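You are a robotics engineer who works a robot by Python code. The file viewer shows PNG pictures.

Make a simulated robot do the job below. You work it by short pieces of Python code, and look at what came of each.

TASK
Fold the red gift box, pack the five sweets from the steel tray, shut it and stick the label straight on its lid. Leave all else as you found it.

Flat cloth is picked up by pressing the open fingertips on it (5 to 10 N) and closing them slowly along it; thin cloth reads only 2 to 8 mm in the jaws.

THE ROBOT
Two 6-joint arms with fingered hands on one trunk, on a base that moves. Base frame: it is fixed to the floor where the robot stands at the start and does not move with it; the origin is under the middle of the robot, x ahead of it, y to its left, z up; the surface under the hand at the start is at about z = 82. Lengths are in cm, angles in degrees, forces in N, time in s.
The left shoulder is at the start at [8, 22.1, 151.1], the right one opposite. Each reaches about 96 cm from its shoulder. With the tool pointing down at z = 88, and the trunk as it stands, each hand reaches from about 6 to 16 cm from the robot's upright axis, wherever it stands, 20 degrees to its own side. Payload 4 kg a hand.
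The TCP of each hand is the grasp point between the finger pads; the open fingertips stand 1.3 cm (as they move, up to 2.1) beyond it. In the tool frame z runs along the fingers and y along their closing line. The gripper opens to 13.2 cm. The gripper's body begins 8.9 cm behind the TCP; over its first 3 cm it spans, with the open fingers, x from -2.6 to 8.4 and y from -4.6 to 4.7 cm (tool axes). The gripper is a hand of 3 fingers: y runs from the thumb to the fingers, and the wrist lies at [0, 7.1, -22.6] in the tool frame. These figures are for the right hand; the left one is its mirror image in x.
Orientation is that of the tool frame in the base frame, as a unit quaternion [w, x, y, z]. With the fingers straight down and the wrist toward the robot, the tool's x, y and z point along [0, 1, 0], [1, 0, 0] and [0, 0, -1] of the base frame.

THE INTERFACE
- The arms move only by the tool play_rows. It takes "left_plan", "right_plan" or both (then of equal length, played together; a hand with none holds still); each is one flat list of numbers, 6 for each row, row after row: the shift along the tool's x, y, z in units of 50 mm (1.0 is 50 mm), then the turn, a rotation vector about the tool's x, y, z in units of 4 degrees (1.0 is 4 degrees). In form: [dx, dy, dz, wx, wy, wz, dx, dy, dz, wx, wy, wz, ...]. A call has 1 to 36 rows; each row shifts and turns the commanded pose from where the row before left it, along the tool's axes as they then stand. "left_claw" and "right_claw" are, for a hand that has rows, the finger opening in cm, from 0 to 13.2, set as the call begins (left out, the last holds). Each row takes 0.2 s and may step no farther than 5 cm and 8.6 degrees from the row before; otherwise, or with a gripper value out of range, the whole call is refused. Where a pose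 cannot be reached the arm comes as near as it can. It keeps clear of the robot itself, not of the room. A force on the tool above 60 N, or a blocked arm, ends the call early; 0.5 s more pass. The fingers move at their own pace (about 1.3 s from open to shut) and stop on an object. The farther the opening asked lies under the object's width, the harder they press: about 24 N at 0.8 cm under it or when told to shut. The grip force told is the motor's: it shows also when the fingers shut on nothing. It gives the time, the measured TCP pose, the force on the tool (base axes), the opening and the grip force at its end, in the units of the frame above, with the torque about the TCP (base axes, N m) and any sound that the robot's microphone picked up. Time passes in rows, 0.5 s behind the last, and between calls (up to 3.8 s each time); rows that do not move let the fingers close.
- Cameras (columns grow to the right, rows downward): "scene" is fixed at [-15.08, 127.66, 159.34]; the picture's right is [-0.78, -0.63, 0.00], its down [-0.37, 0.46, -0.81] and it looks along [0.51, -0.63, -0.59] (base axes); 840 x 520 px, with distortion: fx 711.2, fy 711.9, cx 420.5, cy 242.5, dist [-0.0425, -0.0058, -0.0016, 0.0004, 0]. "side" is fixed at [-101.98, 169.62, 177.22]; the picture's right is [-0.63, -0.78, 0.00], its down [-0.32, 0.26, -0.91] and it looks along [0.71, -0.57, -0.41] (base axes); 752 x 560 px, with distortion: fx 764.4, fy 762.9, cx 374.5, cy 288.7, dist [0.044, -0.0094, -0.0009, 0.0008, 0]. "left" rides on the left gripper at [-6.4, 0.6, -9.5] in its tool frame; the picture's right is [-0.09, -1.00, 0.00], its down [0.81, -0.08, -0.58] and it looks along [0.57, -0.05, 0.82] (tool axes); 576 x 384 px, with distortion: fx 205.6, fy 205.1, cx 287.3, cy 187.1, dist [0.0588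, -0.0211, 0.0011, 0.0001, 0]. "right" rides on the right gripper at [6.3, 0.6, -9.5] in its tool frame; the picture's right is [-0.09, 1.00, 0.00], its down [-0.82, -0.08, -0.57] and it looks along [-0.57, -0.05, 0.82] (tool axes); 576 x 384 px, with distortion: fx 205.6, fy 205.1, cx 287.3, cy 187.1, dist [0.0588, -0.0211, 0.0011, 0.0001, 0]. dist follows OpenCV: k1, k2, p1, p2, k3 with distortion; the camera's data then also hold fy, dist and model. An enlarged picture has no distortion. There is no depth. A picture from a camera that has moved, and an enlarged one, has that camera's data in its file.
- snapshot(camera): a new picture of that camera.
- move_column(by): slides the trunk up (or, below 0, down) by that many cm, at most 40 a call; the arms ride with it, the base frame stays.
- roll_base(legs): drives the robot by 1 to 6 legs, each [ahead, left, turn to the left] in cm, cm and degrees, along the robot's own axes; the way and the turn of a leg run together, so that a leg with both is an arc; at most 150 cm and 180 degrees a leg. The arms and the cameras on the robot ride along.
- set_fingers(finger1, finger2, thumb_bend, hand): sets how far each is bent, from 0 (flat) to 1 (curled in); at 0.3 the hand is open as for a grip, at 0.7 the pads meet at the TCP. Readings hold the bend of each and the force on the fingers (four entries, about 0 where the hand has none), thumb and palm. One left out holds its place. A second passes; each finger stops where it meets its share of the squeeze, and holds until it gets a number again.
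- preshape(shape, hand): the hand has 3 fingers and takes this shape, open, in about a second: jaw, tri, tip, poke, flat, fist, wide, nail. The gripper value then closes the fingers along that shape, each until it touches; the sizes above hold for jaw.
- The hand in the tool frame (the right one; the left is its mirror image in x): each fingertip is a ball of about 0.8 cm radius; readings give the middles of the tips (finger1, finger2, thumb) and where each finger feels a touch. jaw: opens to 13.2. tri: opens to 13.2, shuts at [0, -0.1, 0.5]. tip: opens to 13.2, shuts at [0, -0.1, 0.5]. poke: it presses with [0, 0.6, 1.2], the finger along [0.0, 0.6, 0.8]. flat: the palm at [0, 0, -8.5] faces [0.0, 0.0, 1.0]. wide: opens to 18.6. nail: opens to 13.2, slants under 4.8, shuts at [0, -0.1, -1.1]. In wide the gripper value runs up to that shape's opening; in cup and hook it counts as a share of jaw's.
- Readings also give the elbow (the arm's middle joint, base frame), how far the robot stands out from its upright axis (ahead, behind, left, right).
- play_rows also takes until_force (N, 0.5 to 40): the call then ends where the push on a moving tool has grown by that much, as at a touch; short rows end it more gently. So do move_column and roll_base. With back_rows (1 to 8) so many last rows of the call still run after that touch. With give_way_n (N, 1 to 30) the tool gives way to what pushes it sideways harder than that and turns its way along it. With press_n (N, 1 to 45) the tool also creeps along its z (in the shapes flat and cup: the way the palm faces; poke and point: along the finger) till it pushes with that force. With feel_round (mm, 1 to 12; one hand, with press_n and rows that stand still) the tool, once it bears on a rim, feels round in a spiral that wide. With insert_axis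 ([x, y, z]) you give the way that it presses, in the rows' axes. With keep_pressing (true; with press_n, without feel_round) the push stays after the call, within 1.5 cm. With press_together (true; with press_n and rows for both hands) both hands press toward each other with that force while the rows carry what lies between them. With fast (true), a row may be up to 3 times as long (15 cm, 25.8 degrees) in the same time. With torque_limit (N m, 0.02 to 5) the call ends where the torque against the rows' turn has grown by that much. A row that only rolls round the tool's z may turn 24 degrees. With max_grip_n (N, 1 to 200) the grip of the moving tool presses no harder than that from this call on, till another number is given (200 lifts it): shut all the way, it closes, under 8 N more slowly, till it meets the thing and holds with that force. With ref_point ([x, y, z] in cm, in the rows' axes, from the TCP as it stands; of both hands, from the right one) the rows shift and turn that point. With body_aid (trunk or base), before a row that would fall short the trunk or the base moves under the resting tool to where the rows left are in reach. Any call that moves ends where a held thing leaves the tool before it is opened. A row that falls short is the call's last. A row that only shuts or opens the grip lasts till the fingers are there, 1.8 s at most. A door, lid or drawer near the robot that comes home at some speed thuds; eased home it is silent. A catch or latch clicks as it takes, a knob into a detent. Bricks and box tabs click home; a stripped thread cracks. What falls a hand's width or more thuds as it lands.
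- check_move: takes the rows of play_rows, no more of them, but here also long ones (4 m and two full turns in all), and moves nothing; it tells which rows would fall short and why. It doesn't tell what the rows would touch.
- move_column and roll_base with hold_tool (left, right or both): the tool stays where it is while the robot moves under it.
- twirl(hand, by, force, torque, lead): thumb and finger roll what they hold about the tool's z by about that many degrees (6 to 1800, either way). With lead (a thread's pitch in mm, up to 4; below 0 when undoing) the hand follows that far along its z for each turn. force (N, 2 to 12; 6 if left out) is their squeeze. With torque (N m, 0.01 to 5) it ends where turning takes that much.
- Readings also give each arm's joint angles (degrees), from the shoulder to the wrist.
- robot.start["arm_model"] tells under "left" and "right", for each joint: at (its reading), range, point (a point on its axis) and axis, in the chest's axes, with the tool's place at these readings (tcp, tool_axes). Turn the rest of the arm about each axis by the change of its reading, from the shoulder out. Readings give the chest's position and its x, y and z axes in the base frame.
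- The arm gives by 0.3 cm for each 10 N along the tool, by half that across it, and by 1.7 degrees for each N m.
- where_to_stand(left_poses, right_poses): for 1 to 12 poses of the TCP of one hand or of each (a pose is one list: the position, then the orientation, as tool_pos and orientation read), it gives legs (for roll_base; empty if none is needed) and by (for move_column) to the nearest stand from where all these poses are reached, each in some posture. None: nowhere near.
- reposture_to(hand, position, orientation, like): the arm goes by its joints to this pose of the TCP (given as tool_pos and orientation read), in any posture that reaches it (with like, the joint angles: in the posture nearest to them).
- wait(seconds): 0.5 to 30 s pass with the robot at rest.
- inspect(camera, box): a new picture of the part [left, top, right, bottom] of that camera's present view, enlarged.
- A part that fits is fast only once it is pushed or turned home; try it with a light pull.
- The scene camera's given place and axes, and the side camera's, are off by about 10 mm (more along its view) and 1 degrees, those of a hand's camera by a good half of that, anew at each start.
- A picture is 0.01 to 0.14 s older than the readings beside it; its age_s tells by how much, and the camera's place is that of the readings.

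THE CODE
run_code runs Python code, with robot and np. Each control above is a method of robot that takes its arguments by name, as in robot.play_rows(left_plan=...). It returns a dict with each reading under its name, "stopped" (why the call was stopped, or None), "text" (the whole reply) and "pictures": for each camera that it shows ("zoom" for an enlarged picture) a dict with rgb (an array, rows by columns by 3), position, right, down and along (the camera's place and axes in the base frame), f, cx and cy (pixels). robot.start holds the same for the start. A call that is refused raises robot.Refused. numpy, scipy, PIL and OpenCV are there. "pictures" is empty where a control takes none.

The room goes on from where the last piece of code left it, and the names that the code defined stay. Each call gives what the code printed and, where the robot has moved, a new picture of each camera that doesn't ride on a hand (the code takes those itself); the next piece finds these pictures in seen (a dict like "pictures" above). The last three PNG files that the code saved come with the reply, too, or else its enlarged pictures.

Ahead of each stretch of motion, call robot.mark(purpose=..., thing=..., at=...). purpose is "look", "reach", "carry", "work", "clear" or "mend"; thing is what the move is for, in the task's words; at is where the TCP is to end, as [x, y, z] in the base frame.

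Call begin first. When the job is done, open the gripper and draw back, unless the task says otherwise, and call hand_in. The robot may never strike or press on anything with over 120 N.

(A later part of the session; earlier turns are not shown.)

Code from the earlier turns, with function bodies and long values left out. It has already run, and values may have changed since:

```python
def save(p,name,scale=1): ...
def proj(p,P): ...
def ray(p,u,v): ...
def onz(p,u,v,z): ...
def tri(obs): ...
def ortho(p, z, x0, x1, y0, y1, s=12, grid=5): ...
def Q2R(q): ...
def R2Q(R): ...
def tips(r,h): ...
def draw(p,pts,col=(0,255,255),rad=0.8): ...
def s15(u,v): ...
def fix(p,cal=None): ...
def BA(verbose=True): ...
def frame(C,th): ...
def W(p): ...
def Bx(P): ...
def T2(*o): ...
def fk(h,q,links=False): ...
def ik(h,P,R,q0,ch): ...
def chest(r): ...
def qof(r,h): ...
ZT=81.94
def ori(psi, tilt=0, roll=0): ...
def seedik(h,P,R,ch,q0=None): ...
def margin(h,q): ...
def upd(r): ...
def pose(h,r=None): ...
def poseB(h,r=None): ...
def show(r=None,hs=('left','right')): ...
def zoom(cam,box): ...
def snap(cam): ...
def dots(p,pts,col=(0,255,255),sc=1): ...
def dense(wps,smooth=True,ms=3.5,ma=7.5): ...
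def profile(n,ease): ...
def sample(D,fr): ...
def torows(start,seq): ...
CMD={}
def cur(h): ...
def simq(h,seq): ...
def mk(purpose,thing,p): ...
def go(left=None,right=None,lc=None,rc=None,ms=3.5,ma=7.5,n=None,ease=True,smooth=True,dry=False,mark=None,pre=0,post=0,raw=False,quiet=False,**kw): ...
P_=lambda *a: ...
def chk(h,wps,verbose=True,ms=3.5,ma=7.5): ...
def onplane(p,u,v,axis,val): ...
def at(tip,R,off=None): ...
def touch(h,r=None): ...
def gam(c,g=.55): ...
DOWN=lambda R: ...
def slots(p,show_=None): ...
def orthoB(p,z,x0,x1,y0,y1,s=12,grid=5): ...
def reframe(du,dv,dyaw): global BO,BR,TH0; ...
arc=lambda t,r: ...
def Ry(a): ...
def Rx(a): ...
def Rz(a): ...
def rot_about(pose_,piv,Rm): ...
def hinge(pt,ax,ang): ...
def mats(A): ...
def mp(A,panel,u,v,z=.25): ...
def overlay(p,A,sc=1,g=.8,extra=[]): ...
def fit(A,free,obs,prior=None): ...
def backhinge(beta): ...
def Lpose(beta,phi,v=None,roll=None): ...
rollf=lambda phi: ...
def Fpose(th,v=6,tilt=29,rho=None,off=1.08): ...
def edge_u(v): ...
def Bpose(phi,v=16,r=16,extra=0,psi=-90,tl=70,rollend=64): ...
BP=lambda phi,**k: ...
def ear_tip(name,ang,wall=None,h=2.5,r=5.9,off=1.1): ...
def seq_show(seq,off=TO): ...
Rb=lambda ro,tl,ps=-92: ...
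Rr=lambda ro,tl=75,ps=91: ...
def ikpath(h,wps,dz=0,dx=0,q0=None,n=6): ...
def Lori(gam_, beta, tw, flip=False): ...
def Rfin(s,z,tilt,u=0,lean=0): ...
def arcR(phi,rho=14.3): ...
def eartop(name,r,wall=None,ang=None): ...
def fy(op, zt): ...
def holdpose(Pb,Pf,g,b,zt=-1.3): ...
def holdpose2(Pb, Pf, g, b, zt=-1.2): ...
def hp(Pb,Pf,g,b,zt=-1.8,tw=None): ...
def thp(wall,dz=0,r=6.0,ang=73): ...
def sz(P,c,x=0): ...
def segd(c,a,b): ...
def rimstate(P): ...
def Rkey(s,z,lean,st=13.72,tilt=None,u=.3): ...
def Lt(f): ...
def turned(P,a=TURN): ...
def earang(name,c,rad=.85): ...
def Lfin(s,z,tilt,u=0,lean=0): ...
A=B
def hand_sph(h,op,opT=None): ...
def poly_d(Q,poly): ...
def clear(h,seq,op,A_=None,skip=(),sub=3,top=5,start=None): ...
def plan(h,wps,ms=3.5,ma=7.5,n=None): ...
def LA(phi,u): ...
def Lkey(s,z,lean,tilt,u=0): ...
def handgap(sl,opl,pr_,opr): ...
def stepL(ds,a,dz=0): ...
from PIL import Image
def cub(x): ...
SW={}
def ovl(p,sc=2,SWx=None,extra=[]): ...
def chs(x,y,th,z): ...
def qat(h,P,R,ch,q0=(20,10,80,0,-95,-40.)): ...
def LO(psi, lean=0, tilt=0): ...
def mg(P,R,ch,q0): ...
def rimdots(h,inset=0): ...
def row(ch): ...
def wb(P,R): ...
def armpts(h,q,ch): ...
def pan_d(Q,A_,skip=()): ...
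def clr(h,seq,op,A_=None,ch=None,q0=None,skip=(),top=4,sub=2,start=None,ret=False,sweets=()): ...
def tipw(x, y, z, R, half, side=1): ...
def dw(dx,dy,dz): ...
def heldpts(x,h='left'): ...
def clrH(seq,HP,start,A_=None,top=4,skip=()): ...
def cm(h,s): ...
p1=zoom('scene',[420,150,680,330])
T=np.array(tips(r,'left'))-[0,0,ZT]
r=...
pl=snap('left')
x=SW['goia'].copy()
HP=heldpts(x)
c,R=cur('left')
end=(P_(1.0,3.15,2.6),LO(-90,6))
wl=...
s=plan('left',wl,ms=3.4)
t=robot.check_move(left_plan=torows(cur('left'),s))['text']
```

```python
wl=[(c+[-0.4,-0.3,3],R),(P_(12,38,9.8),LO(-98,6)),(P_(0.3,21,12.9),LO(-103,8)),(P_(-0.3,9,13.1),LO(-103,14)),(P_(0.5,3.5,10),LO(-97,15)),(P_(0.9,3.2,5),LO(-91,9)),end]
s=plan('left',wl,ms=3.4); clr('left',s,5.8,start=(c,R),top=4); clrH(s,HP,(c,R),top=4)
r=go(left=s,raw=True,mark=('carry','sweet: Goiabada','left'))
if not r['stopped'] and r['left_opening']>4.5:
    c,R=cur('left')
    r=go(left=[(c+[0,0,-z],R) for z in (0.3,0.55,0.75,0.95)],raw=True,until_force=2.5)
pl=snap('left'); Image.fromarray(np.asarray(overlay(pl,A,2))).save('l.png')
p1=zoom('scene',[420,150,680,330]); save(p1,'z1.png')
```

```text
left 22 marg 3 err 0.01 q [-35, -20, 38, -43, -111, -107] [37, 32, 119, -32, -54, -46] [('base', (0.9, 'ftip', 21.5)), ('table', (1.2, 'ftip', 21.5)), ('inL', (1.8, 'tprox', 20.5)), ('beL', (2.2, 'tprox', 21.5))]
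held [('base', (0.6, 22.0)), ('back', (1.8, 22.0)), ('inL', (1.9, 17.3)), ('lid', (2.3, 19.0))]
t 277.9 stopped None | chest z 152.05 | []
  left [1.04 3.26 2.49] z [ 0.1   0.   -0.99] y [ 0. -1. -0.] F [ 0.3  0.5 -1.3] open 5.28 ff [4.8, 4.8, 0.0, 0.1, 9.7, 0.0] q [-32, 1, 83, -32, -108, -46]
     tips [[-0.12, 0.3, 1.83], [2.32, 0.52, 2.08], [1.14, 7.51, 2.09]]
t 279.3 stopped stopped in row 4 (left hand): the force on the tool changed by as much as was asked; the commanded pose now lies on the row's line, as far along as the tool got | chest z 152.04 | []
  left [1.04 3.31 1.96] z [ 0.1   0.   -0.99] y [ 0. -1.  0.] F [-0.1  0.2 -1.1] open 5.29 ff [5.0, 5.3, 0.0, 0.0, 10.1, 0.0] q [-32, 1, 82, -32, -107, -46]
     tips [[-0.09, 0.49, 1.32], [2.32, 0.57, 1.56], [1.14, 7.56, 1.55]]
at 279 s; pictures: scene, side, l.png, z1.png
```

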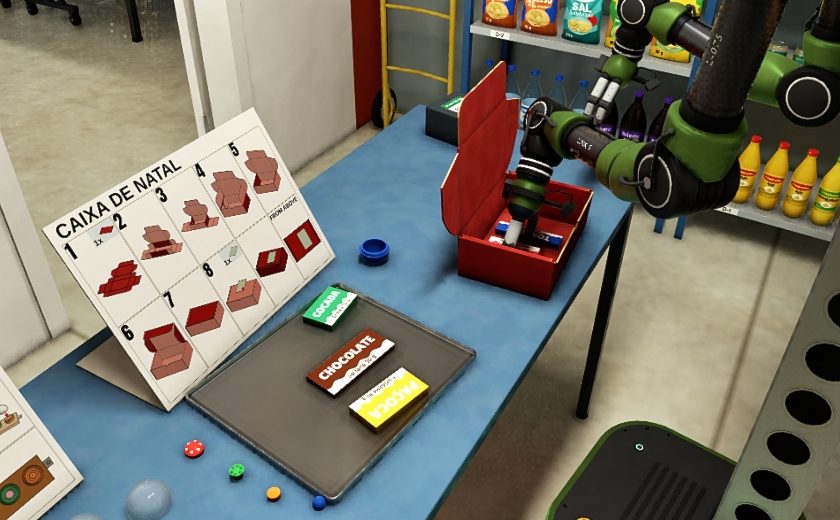

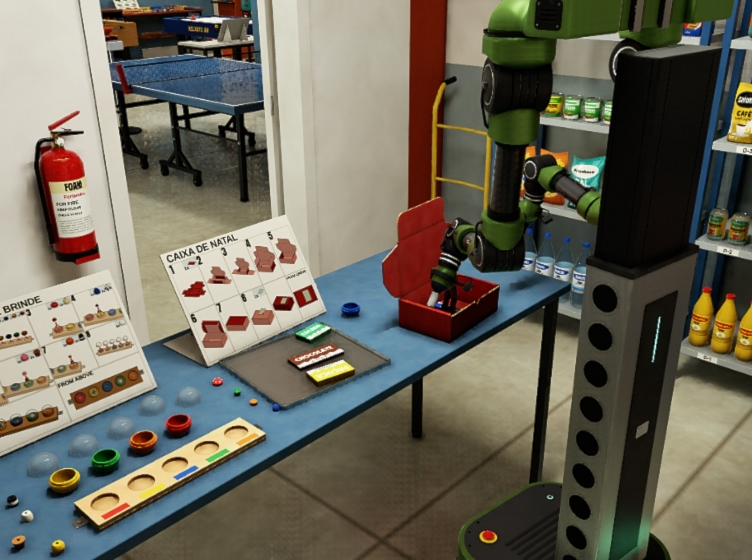

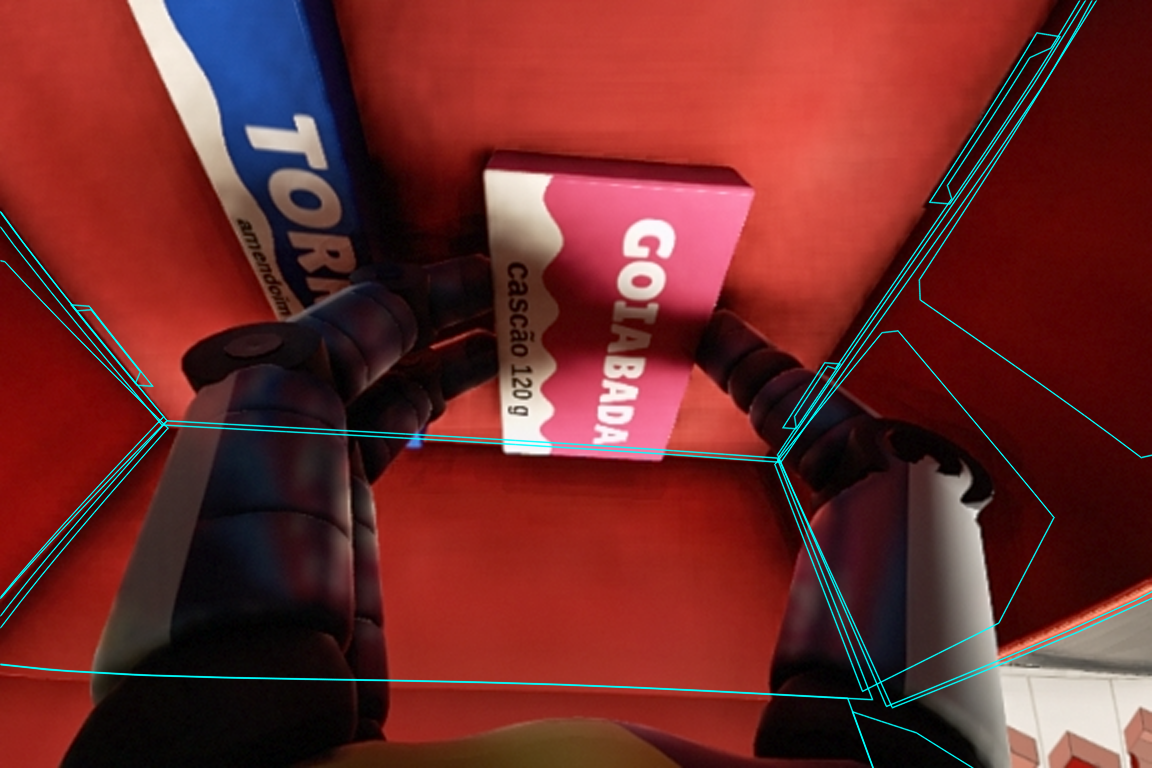

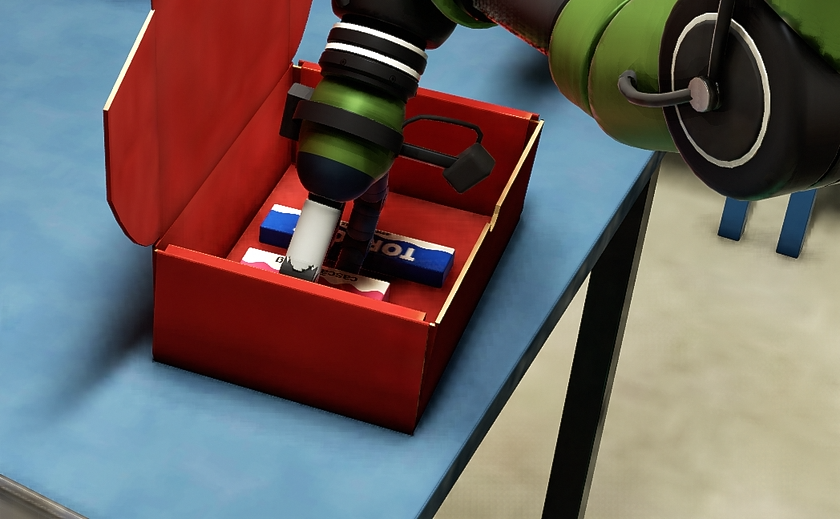

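```python
CMD.clear(); c,R=cur('left')
x=SW['choc']; RC=LO(x[2]-90,1)
a=wb([x[0],x[1],ZT+8],RC)
wl=[(c+[0,0.4,2.5],LO(-90,8)),(P_(0.5,3.8,9),LO(-96,14)),(P_(0.2,9,12.6),LO(-103,14)),(P_(1,21,12.6),LO(-103,8)),(P_(9,34,10.5),LO(-103,4)),a]
s=[(c+[0,0.2,0.02],R),(c+[0,0.35,0.1],R)]+plan('left',wl,ms=4.0); clr('left',s,7.0,start=(c,R),top=5,skip=('base',))
t=robot.check_move(left_plan=torows(cur('left'),s))['text']; print(t[:60])
if t.startswith('every'):
    r=go(left=s,lc=7.0,raw=True,mark=('reach','sweet: Chocolate','left'))
    if not r['stopped']:
        r=robot.preshape(shape='wide',hand='left'); upd(r); show(r,('left',)); print(r['left_fingertips'],r['left_bend'])
pl=snap('left'); Image.fromarray(ovl(pl,2,{k:SW[k] for k in ('choc','cocada','pacoca')})).save('l.png')
p1=zoom('scene',[420,150,680,330]); save(p1,'z1.png')
```

```text
left 17 marg 5 err 0.01 q [-34, -18, 81, -42, -110, -112] [28, 6, 117, -32, -74, -46] [('table', (0.5, 'ftip', 0.0)), ('inL', (1.1, 'tprox', 2.5)), ('beL', (1.5, 'tprox', 1.5)), ('outL', (1.7, 'tprox', 1.5)), ('feL', (1.8, 'tprox', 1.5))]
every row is in reach
left fingertips at the last pose, as n
t 284.1 stopped None | chest z 151.91 | []
  left [14.56 39.93  7.99] z [ 0.02 -0.   -1.  ] y [-0.24 -0.97 -0.  ] F [-0.3 -0.3 -0.8] open 6.97 ff [0.0, 0.0, 0.0, 0.0, 0.1, 0.1] q [27, 5, 87, -36, -74, -112]
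     tips [[12.46, 36.06, 7.43], [14.72, 35.51, 7.6], [15.63, 44.18, 7.6]]
t 285.0 stopped None | chest z 151.91 | []
  left [14.54 39.92  8.  ] z [ 0.02 -0.   -1.  ] y [-0.24 -0.97 -0.  ] F [-0.4 -0.6  0.3] open 18.32 ff [0.1, 0.0, 0.0, 0.0, 0.0, 0.0] q [27, 5, 87, -36, -74, -112]
     tips [[10.96, 30.56, 9.09], [13.35, 29.91, 9.07], [16.93, 49.77, 9.33]]
[[-1.23, 9.94, -1.13], [1.24, 10.0, -1.07], [0.0, -10.14, -1.31]] [0.06, 0.05, 0.19]
at 285 s; pictures: scene, side, l.png, z1.png
```

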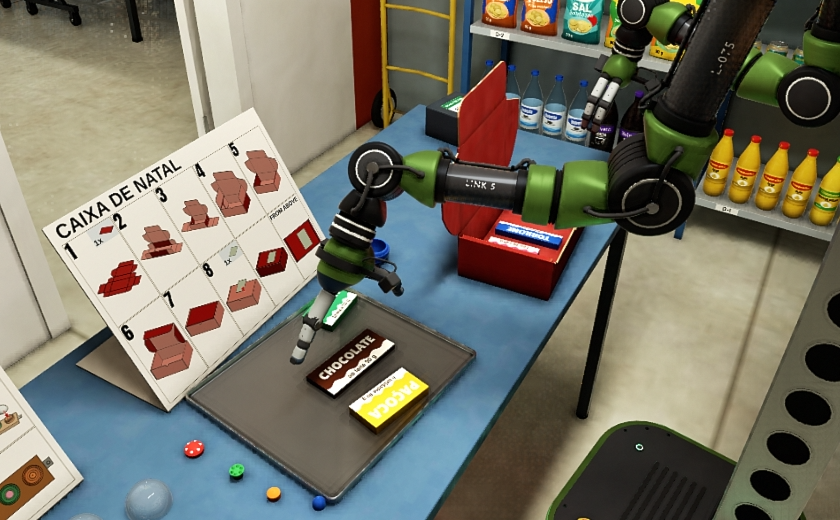

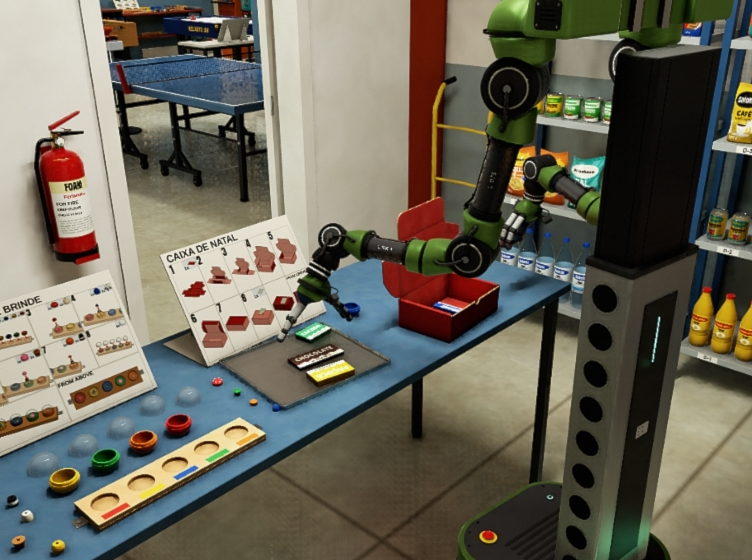

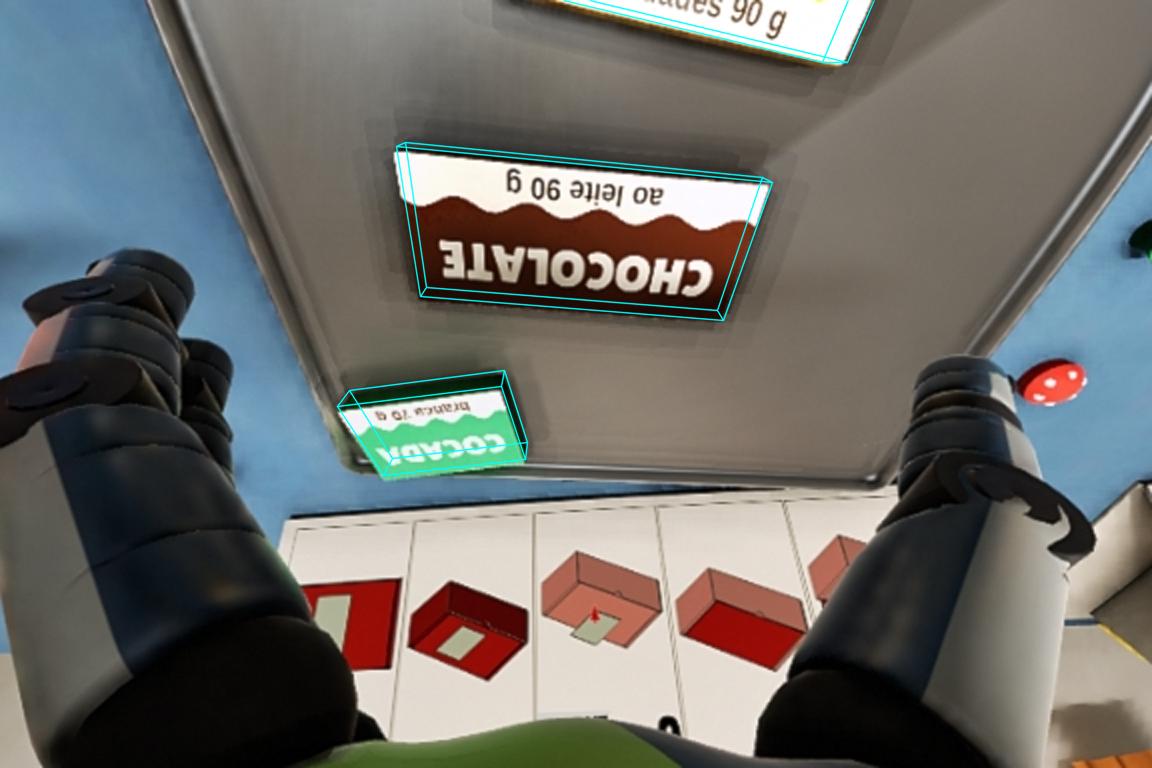

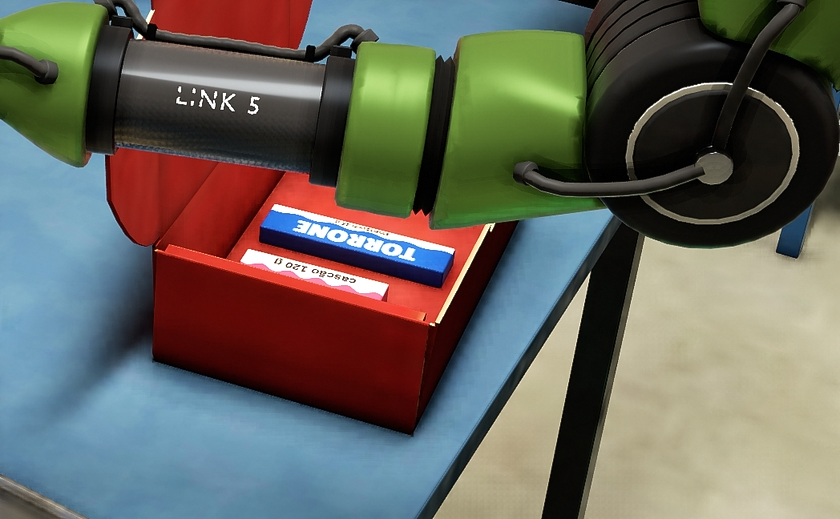

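```python
x=SW['choc']; RC=LO(x[2]-90,2.5)
a=wb([x[0]+0.1,x[1]-0.05,ZT+2.5],RC)
s=plan('left',[a],ms=1.6)
r=go(left=s,lc=14.6,raw=True)
T=np.array(tips(r,'left'))-[0,0,ZT]; print(np.round(T,2), r['left_fingertips'],r['left_bend'])
pl=snap('left'); Image.fromarray(ovl(pl,2,{k:SW[k] for k in ('choc','cocada','pacoca')})).save('l.png')
```

```text
t 286.6 stopped None | chest z 151.91 | []
  left [14.65 39.87  2.51] z [ 0.03 -0.01 -1.  ] y [-0.24 -0.97 -0.  ] F [-0.7  0.8 -0.5] open 14.3 ff [0.1, 0.0, 0.0, 0.0, 0.1, 0.0] q [28, 6, 77, -38, -66, -106]
     tips [[11.63, 32.42, 2.27], [13.91, 31.7, 2.44], [16.5, 47.68, 2.39]]
[[39.23 64.87  2.27]
 [41.61 64.69  2.44]
 [40.42 80.84  2.39]] [[-1.17, 7.95, 0.2], [1.22, 8.11, 0.11], [-0.07, -8.03, 0.12]] [0.24, 0.24, 0.3]
at 287 s; pictures: scene, side, l.png
```

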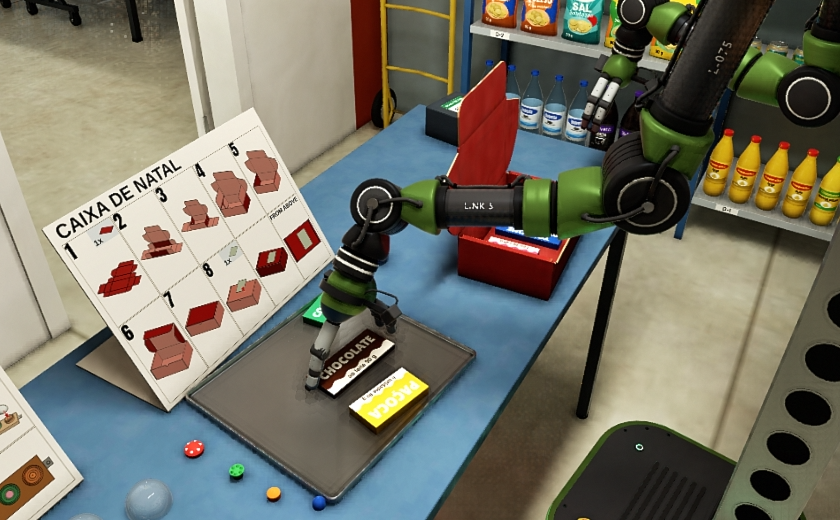

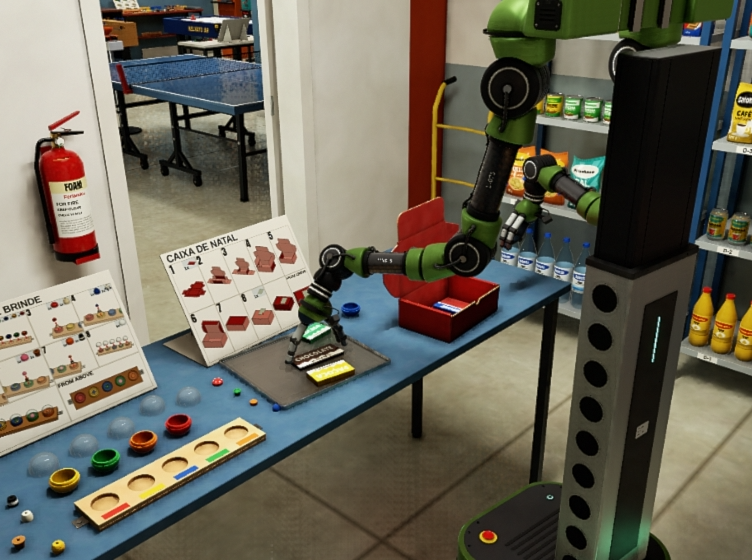

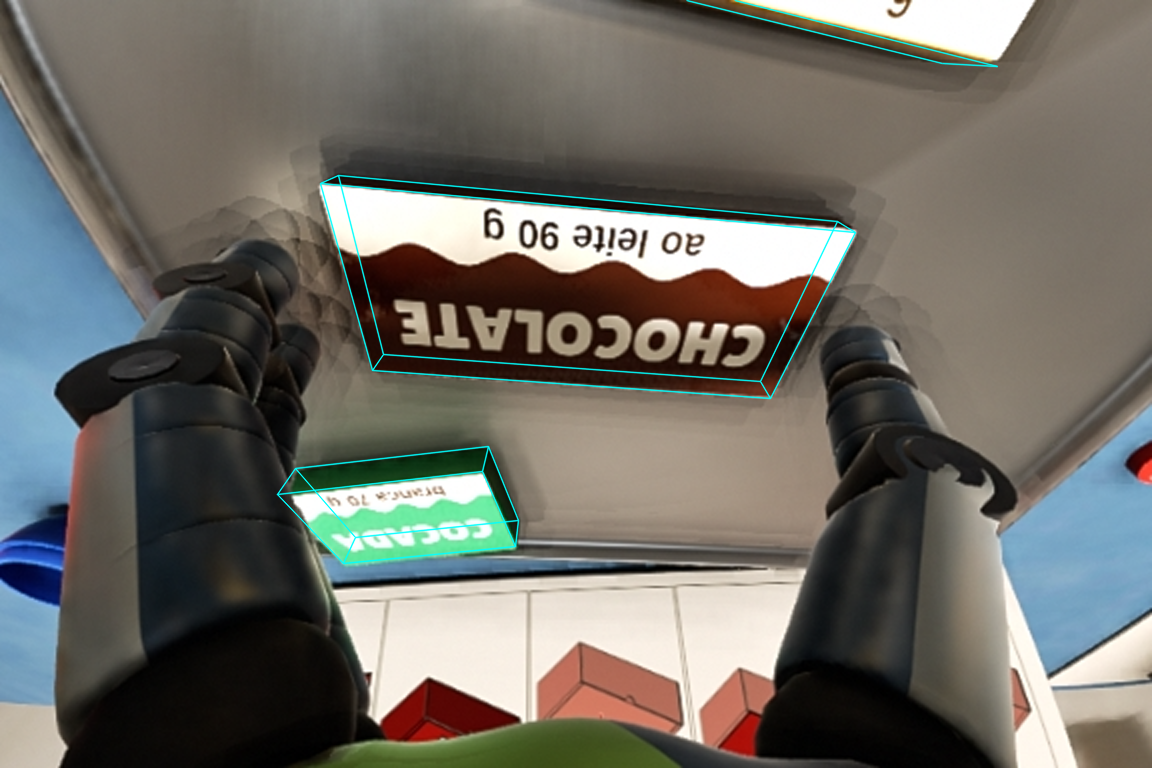

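```python
c,R=cur('left')
r=go(left=[(c+[0,0,-z],R) for z in (0.4,0.7,0.95,1.15,1.35)],raw=True,until_force=2.5)
T=np.array(tips(r,'left'))-[0,0,ZT]; print(np.round(T,2), r.get('left_touch'))
if T[:,2].min()<1.6:
    CMD.clear(); c,R=cur('left')
    r=go(left=[(c+[0,0,0.08],R)]*3,lc=0,raw=True,max_grip_n=11)
    print(np.round(np.array(tips(r,'left'))-[0,0,ZT],2), r['left_fingertips'], r.get('left_touch'), r['left_finger_force'])
pl=snap('left'); Image.fromarray(ovl(pl,2,{k:SW[k] for k in ('choc',)})).save('l.png')
p1=zoom('scene',[290,310,410,410]); save(p1,'z1.png')
```

```text
t 287.9 stopped None | chest z 151.91 | []
  left [14.38 39.88  1.34] z [ 0.03 -0.01 -1.  ] y [-0.24 -0.97 -0.  ] F [-0.5 -0.8  1.2] open 14.3 ff [1.0, 0.1, 0.1, 0.1, 0.7, 0.0] q [28, 6, 74, -38, -64, -105]
     tips [[11.31, 32.37, 1.23], [13.62, 31.72, 1.27], [16.31, 47.83, 1.3]]
[[38.93 64.74  1.23]
 [41.33 64.64  1.27]
 [40.2  80.94  1.3 ]] [[-1.15, 8.1, 0.88], None, [-0.06, -8.22, 0.97]]
t 289.4 stopped None | chest z 152.01 | []
  left [14.44 39.8   1.59] z [ 0.04 -0.01 -1.  ] y [-0.23 -0.97  0.  ] F [-1.  -1.8  6.6] open 13.2 ff [7.0, 5.7, 0.1, 0.0, 9.8, 0.0] q [28, 6, 75, -38, -64, -105]
     tips [[11.56, 32.81, 1.1], [13.95, 32.44, 1.11], [16.24, 47.14, 1.23]]
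[[39.07 65.23  1.1 ]
 [41.48 65.42  1.11]
 [40.29 80.25  1.23]] [[-1.2, 7.46, 0.46], [1.21, 7.27, 0.54], [0.03, -7.56, 0.35]] [[-1.21, 7.14, 0.61], [1.1, 6.74, 0.18], [0.01, -6.91, 0.24]] 11.0
at 289 s; pictures: scene, side, l.png, z1.png
```

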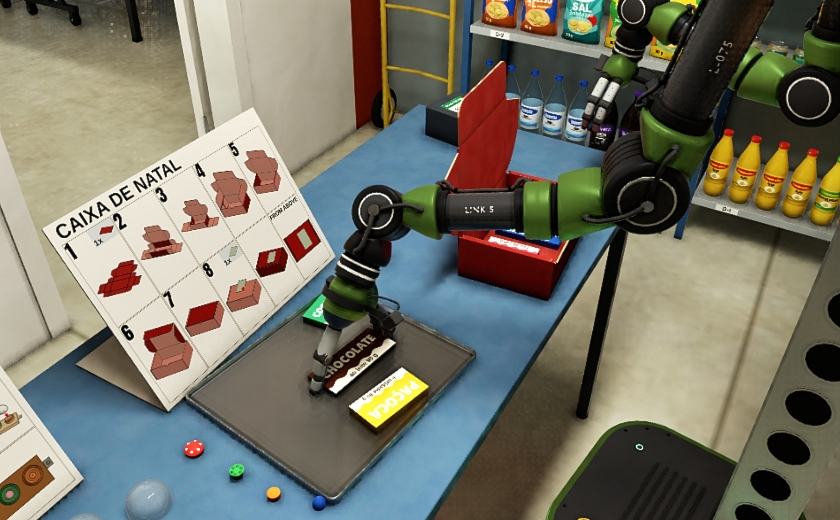

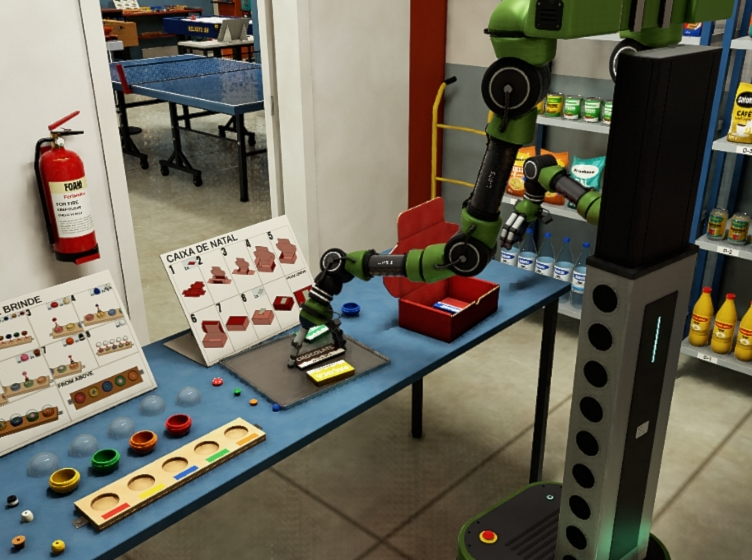

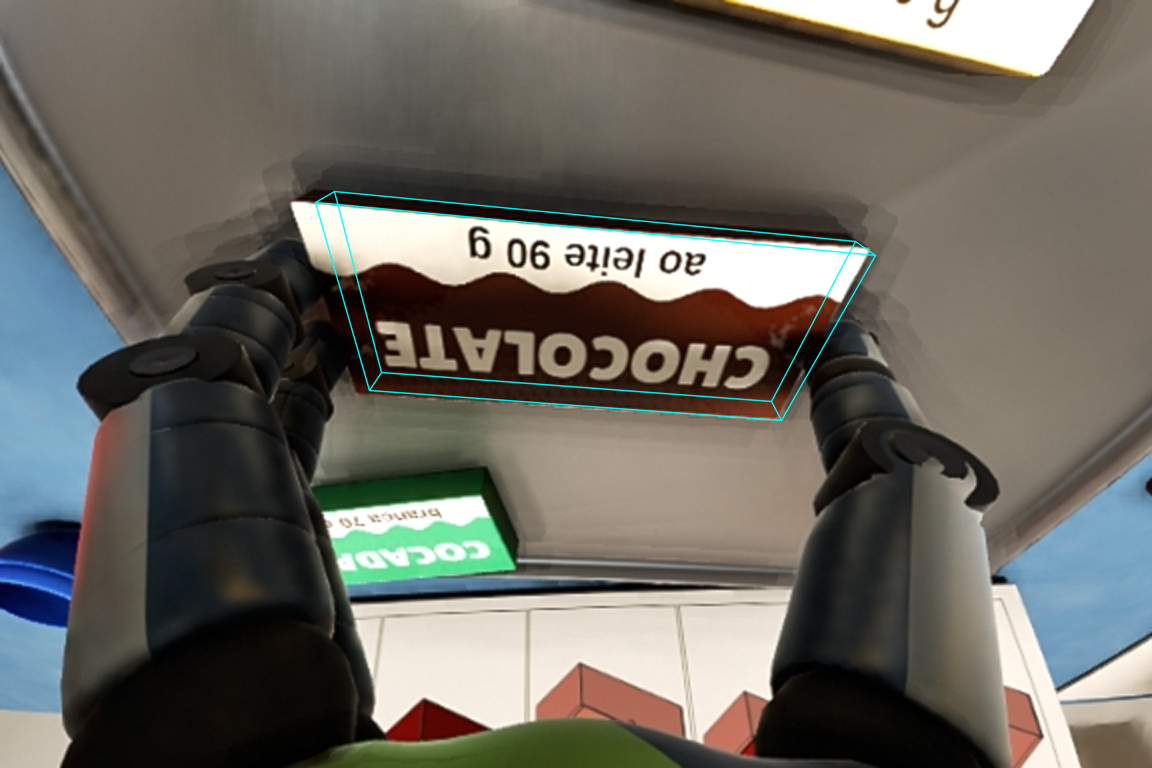

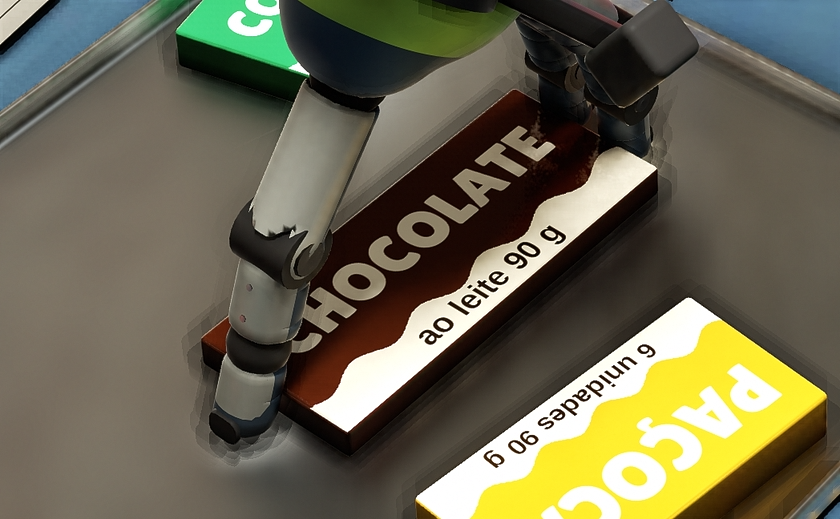

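```python
x=SW['choc'].copy(); x[1]-=0.2; HP=heldpts(x); CMD.clear(); c,R=cur('left')
end=(P_(4.0,0.7,3.6),LO(-90,5))
wl=[(c+[-0.4,-0.2,3],R),(P_(7.5,33,9.8),LO(-103,4)),(P_(1.2,25,12.6),LO(-102,7)),(P_(0.8,7,12.7),LO(-100,14)),(P_(1.5,1.2,11),LO(-97,15)),(P_(3.2,0.7,6.3),LO(-91,9)),end]
s=plan('left',wl,ms=3.3); clr('left',s,13.4,start=(c,R),top=6,sweets=['cocada','pacoca']); clrH(s,HP,(c,R),top=6)
print(np.round(s[-1][0]+HP[[16,20,24,28]]@s[-1][1].T,2))
t=robot.check_move(left_plan=torows(cur('left'),s))['text']; print(t[:200])
```

```text
left 19 marg 2 err 0.01 q [-36, -19, 75, -42, -113, -109] [28, 8, 118, -32, -65, -48] [('table', (1.1, 'ftip', 0.0)), ('tuck', (1.5, 'wrist', 18.5)), ('lid', (1.6, 'wrist', 18.5)), ('base', (1.9, 'ftip', 18.5)), ('back', (2.1, 'ftip', 18.5)), ('inL', (2.4, 'ttip', 15.0))]
held [('back', (1.3, 19.0)), ('base', (2.0, 19.0)), ('inL', (2.1, 14.3)), ('outL', (2.3, 14.3)), ('lid', (2.8, 16.7)), ('feL', (3.2, 10.0))]
[[ 6.88 -6.1   2.52]
 [ 1.18 -6.09  2.25]
 [ 1.2   7.37  2.28]
 [ 6.9   7.37  2.55]]
every row is in reach
left fingertips at the last pose, as now bent (base frame): [[39.6, 24.8, 84.5], [41.9, 25.5, 84.7], [37.3, 39.7, 84.8]]
at 289 s; pictures: scene, side
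```

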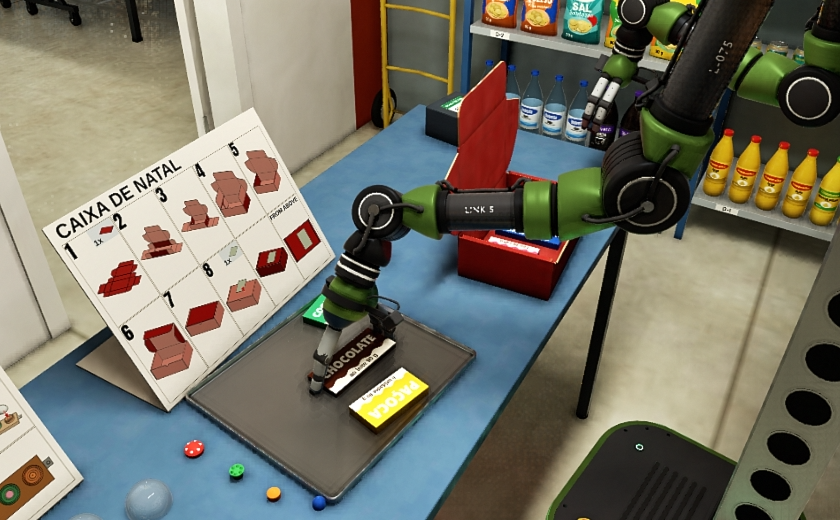

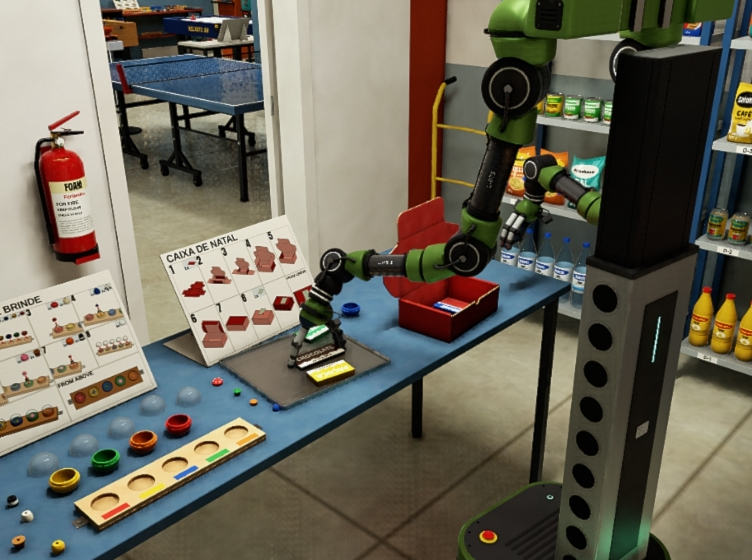

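```python
wl[-1]=(P_(4.0,0.7,3.6),LO(-90,6.5))
s=plan('left',wl,ms=3.2)
r=go(left=s,raw=True,mark=('carry','sweet: Chocolate','left'))
if not r['stopped'] and r['left_opening']>12.5:
    c,R=cur('left')
    r=go(left=[(c+[0,0,-z],R) for z in (0.25,0.5,0.7,0.9)],raw=True,until_force=2.0)
pl=snap('left'); Image.fromarray(np.asarray(overlay(pl,A,2))).save('l.png')
p1=zoom('scene',[420,150,680,330]); save(p1,'z1.png')
```

```text
t 294.0 stopped None | chest z 152.02 | []
  left [3.98 0.54 3.25] z [ 0.12  0.   -0.99] y [-0. -1. -0.] F [0.4 0.9 5.6] open 13.14 ff [5.1, 5.0, 0.0, 0.0, 11.6, 0.0] q [-32, 7, 77, -33, -108, -46]
     tips [[2.77, -6.65, 2.56], [5.27, -6.66, 2.75], [4.03, 8.22, 3.0]]
t 295.0 stopped stopped in row 2 (left hand): the force on the tool changed by as much as was asked; the commanded pose now lies on the row's line, as far along as the tool got | chest z 151.95 | []
  left [4.02 0.52 3.26] z [ 0.12  0.   -0.99] y [-0. -1. -0.] F [-0.3 -0.4  1.6] open 13.13 ff [5.3, 4.9, 0.0, 0.0, 10.4, 0.0] q [-32, 7, 77, -33, -108, -46]
     tips [[2.83, -6.67, 2.57], [5.33, -6.68, 2.76], [4.06, 8.2, 3.01]]
at 295 s; pictures: scene, side, l.png, z1.png
```

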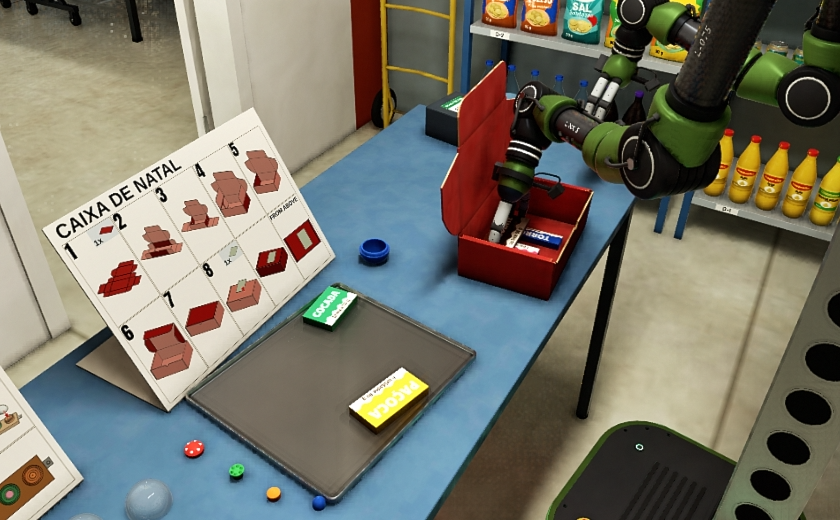

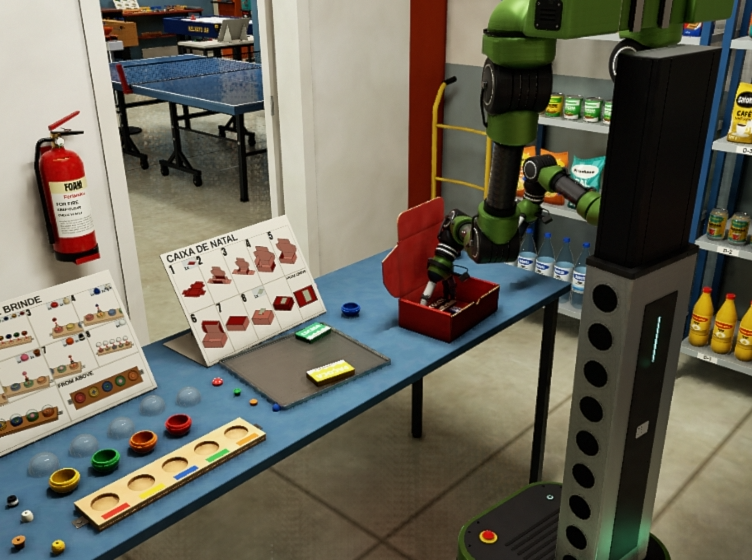

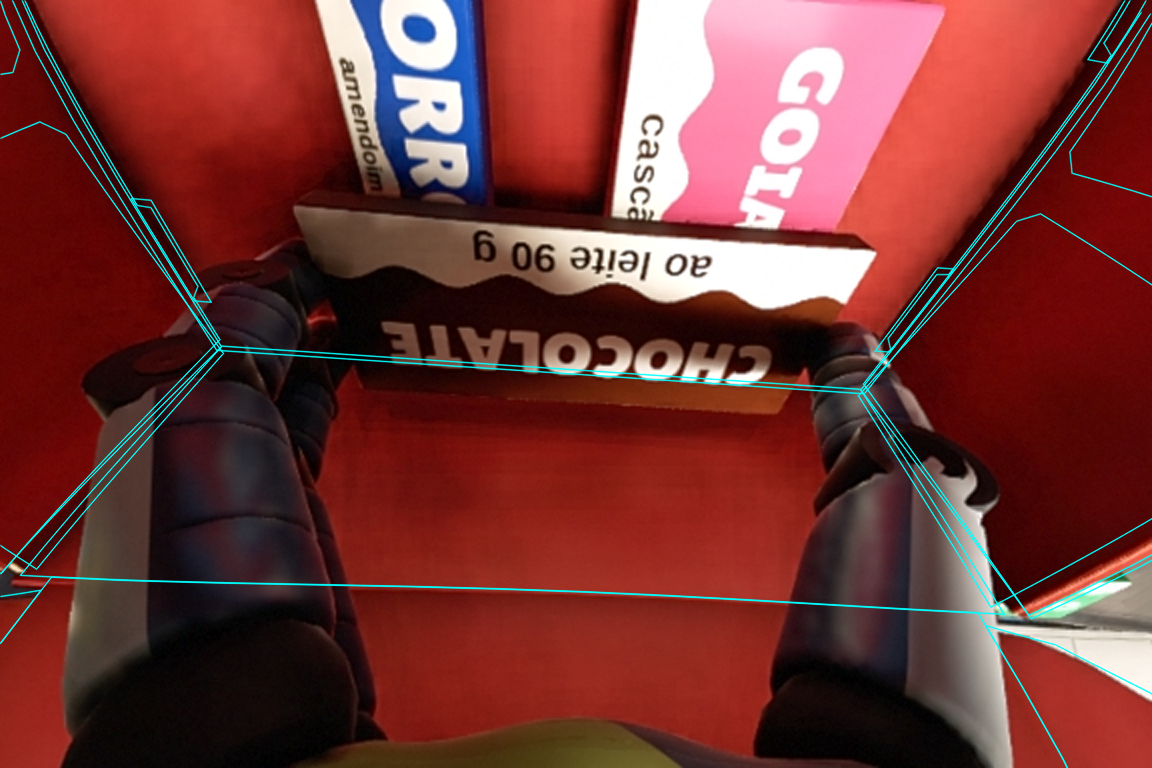

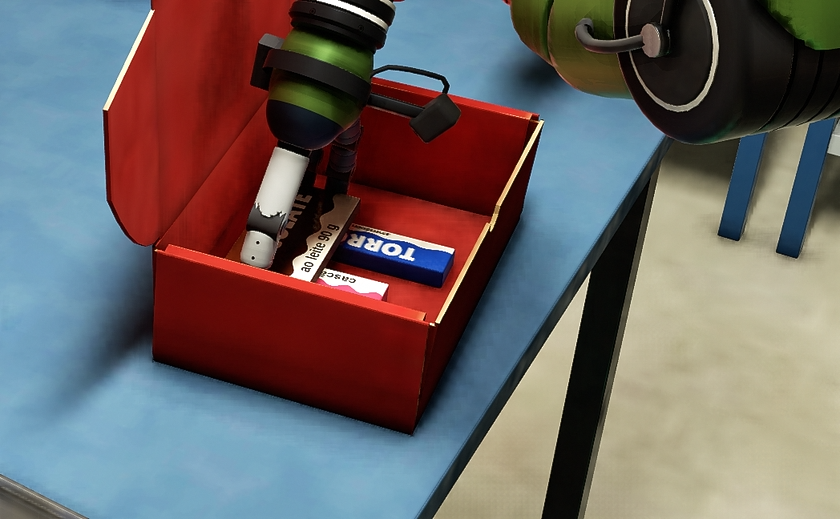

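```python
CMD.clear(); c,R=cur('left')
x=SW['cocada']; RK=LO(x[2]-90,3); ax=Rz(x[2])
def kpt(s_,z,half=5.7): 
    p=np.array([x[0],x[1],0])+ax@np.array([-0.55,-x[4]/2+s_,0]); return tipw(p[0],p[1],z,RK,half)
a=kpt(-0.85,2.9)
wl=[(c+[-0.3,0,2.5],LO(-90,8.5)),(P_(1.8,0.9,10.3),LO(-96,15)),(P_(0.8,7,12.5),LO(-100,14)),(P_(1.0,20,12.5),LO(-102,8))]
s1_=[(c,R)]*2+plan('left',wl+[(P_(3,27,12.2),LO(-101,6)),(P_(13,33,10.5),LO(-95,4)),(a[0]+[-1.5,0.3,4],a[1]),a],ms=3.9)
print([np.round(p,1).tolist() for p,_ in s1_])
clr('left',s1_,14.6,start=(c,R),top=6,skip=('base',),sweets=['pacoca']); cm('left',s1_)
```

```text
[[4.0, 0.5, 3.3], [4.0, 0.5, 3.3], [3.8, 0.5, 5.1], [2.7, 0.6, 8.6], [1.4, 2.0, 11.2], [0.9, 5.4, 12.3], [0.8, 9.1, 12.5], [0.8, 12.8, 12.5], [0.9, 16.4, 12.5], [1.0, 20.1, 12.5], [1.7, 23.7, 12.4], [3.1, 27.1, 12.2], [5.5, 29.8, 11.8], [8.6, 31.7, 11.4], [12.0, 32.9, 10.7], [15.6, 32.8, 9.9], [19.0, 32.2, 8.8], [21.8, 31.6, 6.6], [22.7, 31.5, 4.4], [22.9, 31.4, 3.3]]
left 20 marg 2 err 0.0 q [-36, -18, 56, -42, -113, -101] [18, 22, 117, -33, -78, -46] [('table', (1.8, 'ftip', 1.5)), ('lid', (2.0, 'body', 0.0)), ('back', (2.1, 'ftip', 1.5)), ('tuck', (2.1, 'wrist', 1.5)), ('inL', (2.1, 'ttip', 5.0)), ('outL', (2.4, 'ttip', 5.0))]
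check: every row is in reach | left fingertips at the last pose, as now bent (base frame): [[50.8, 59.4, 84.7], [53.2, 60.0, 84.7], [48.4, 74.2, 84.9]]
at 295 s; pictures: scene, side
```

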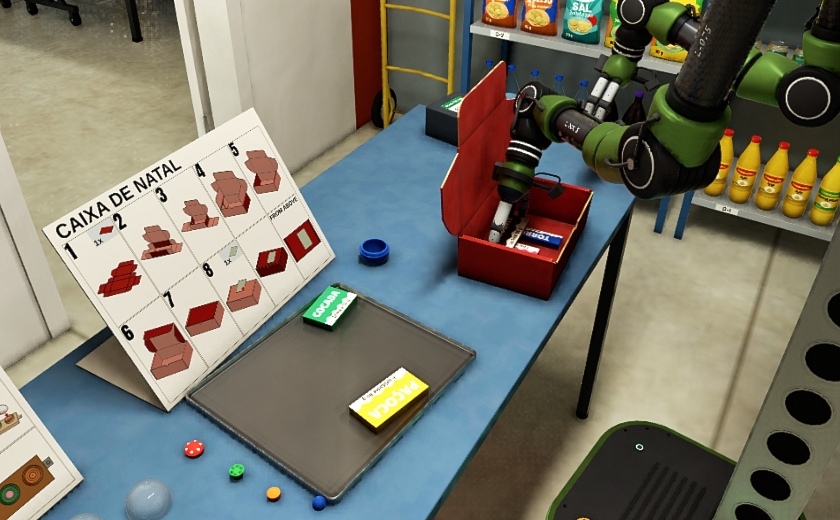

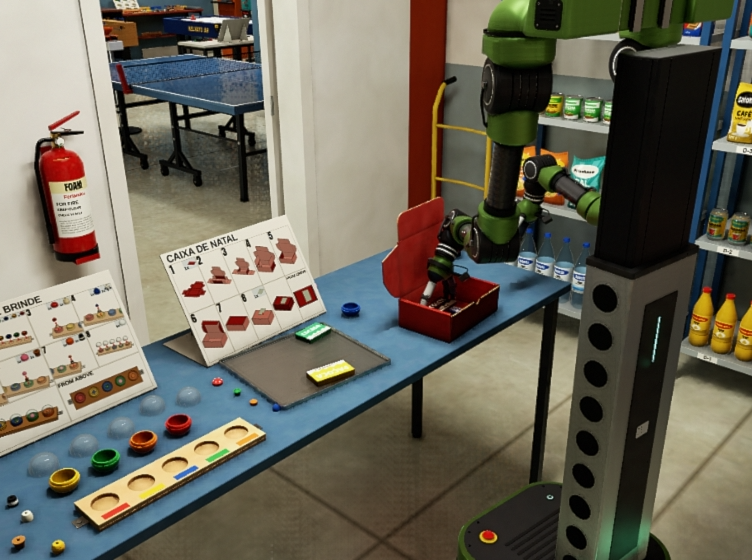

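```python
hov=(a[0]+[-1.0,0.3,4],a[1])
s=[(c,R)]*2+plan('left',wl+[(P_(3,27,12.2),LO(-101,6)),(P_(13,33,10.5),LO(-95,4)),hov],ms=3.9)
clr('left',s,14.6,start=(c,R),top=3,skip=('base',))
r=go(left=s,lc=14.6,raw=True,mark=('reach','sweet: Cocada','left'))
if not r['stopped']:
    s=plan('left',[a],ms=1.4); r=go(left=s,lc=9.8,raw=True)
T=np.array(tips(r,'left'))-[0,0,ZT]; print(np.round(T,2), r['left_fingertips'],r['left_bend'])
pl=snap('left'); Image.fromarray(ovl(pl,2,{k:SW[k] for k in ('cocada',)},extra=[[xx,60.45,ZT+1.35] for xx in (47,49,51,53)]+[[54.35,yy,ZT+1.35] for yy in (61,63,65,67,72,74)])).save('l.png')
p1=zoom('scene',[420,150,680,330]); save(p1,'z1.png')
```

```text
left 19 marg 2 err 0.01 q [-36, -18, 68, -42, -113, -101] [18, 18, 117, -33, -84, -46] [('table', (1.8, 'ftip', 1.5)), ('lid', (2.0, 'body', 0.0)), ('back', (2.1, 'ftip', 1.5))]
t 300.2 stopped None | chest z 151.95 | []
  left [21.81 32.09  7.17] z [ 0.05  0.   -1.  ] y [ 0.01 -1.   -0.  ] F [ 0.5 -0.4  0.2] open 14.73 ff [0.0, 0.1, 0.0, 0.0, 0.1, 0.0] q [16, 17, 70, -40, -85, -88]
     tips [[20.71, 24.04, 7.01], [23.13, 24.08, 7.12], [21.77, 40.29, 7.18]]
t 301.5 stopped None | chest z 151.95 | []
  left [22.75 31.64  3.09] z [ 0.05  0.   -1.  ] y [ 0. -1. -0.] F [-0.7  0.2  0.1] open 9.96 ff [0.4, 0.0, 0.1, 0.0, 0.0, 0.0] q [15, 21, 58, -41, -78, -82]
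     tips [[21.61, 26.13, 2.41], [24.03, 25.98, 2.53], [22.82, 37.33, 2.6]]
[[50.4  61.06  2.41]
 [52.78 61.47  2.53]
 [48.97 72.24  2.6 ]] [[-1.19, 5.51, 0.61], [1.23, 5.67, 0.61], [0.05, -5.69, 0.5]] [0.41, 0.4, 0.4]
at 301 s; pictures: scene, side, l.png, z1.png
```

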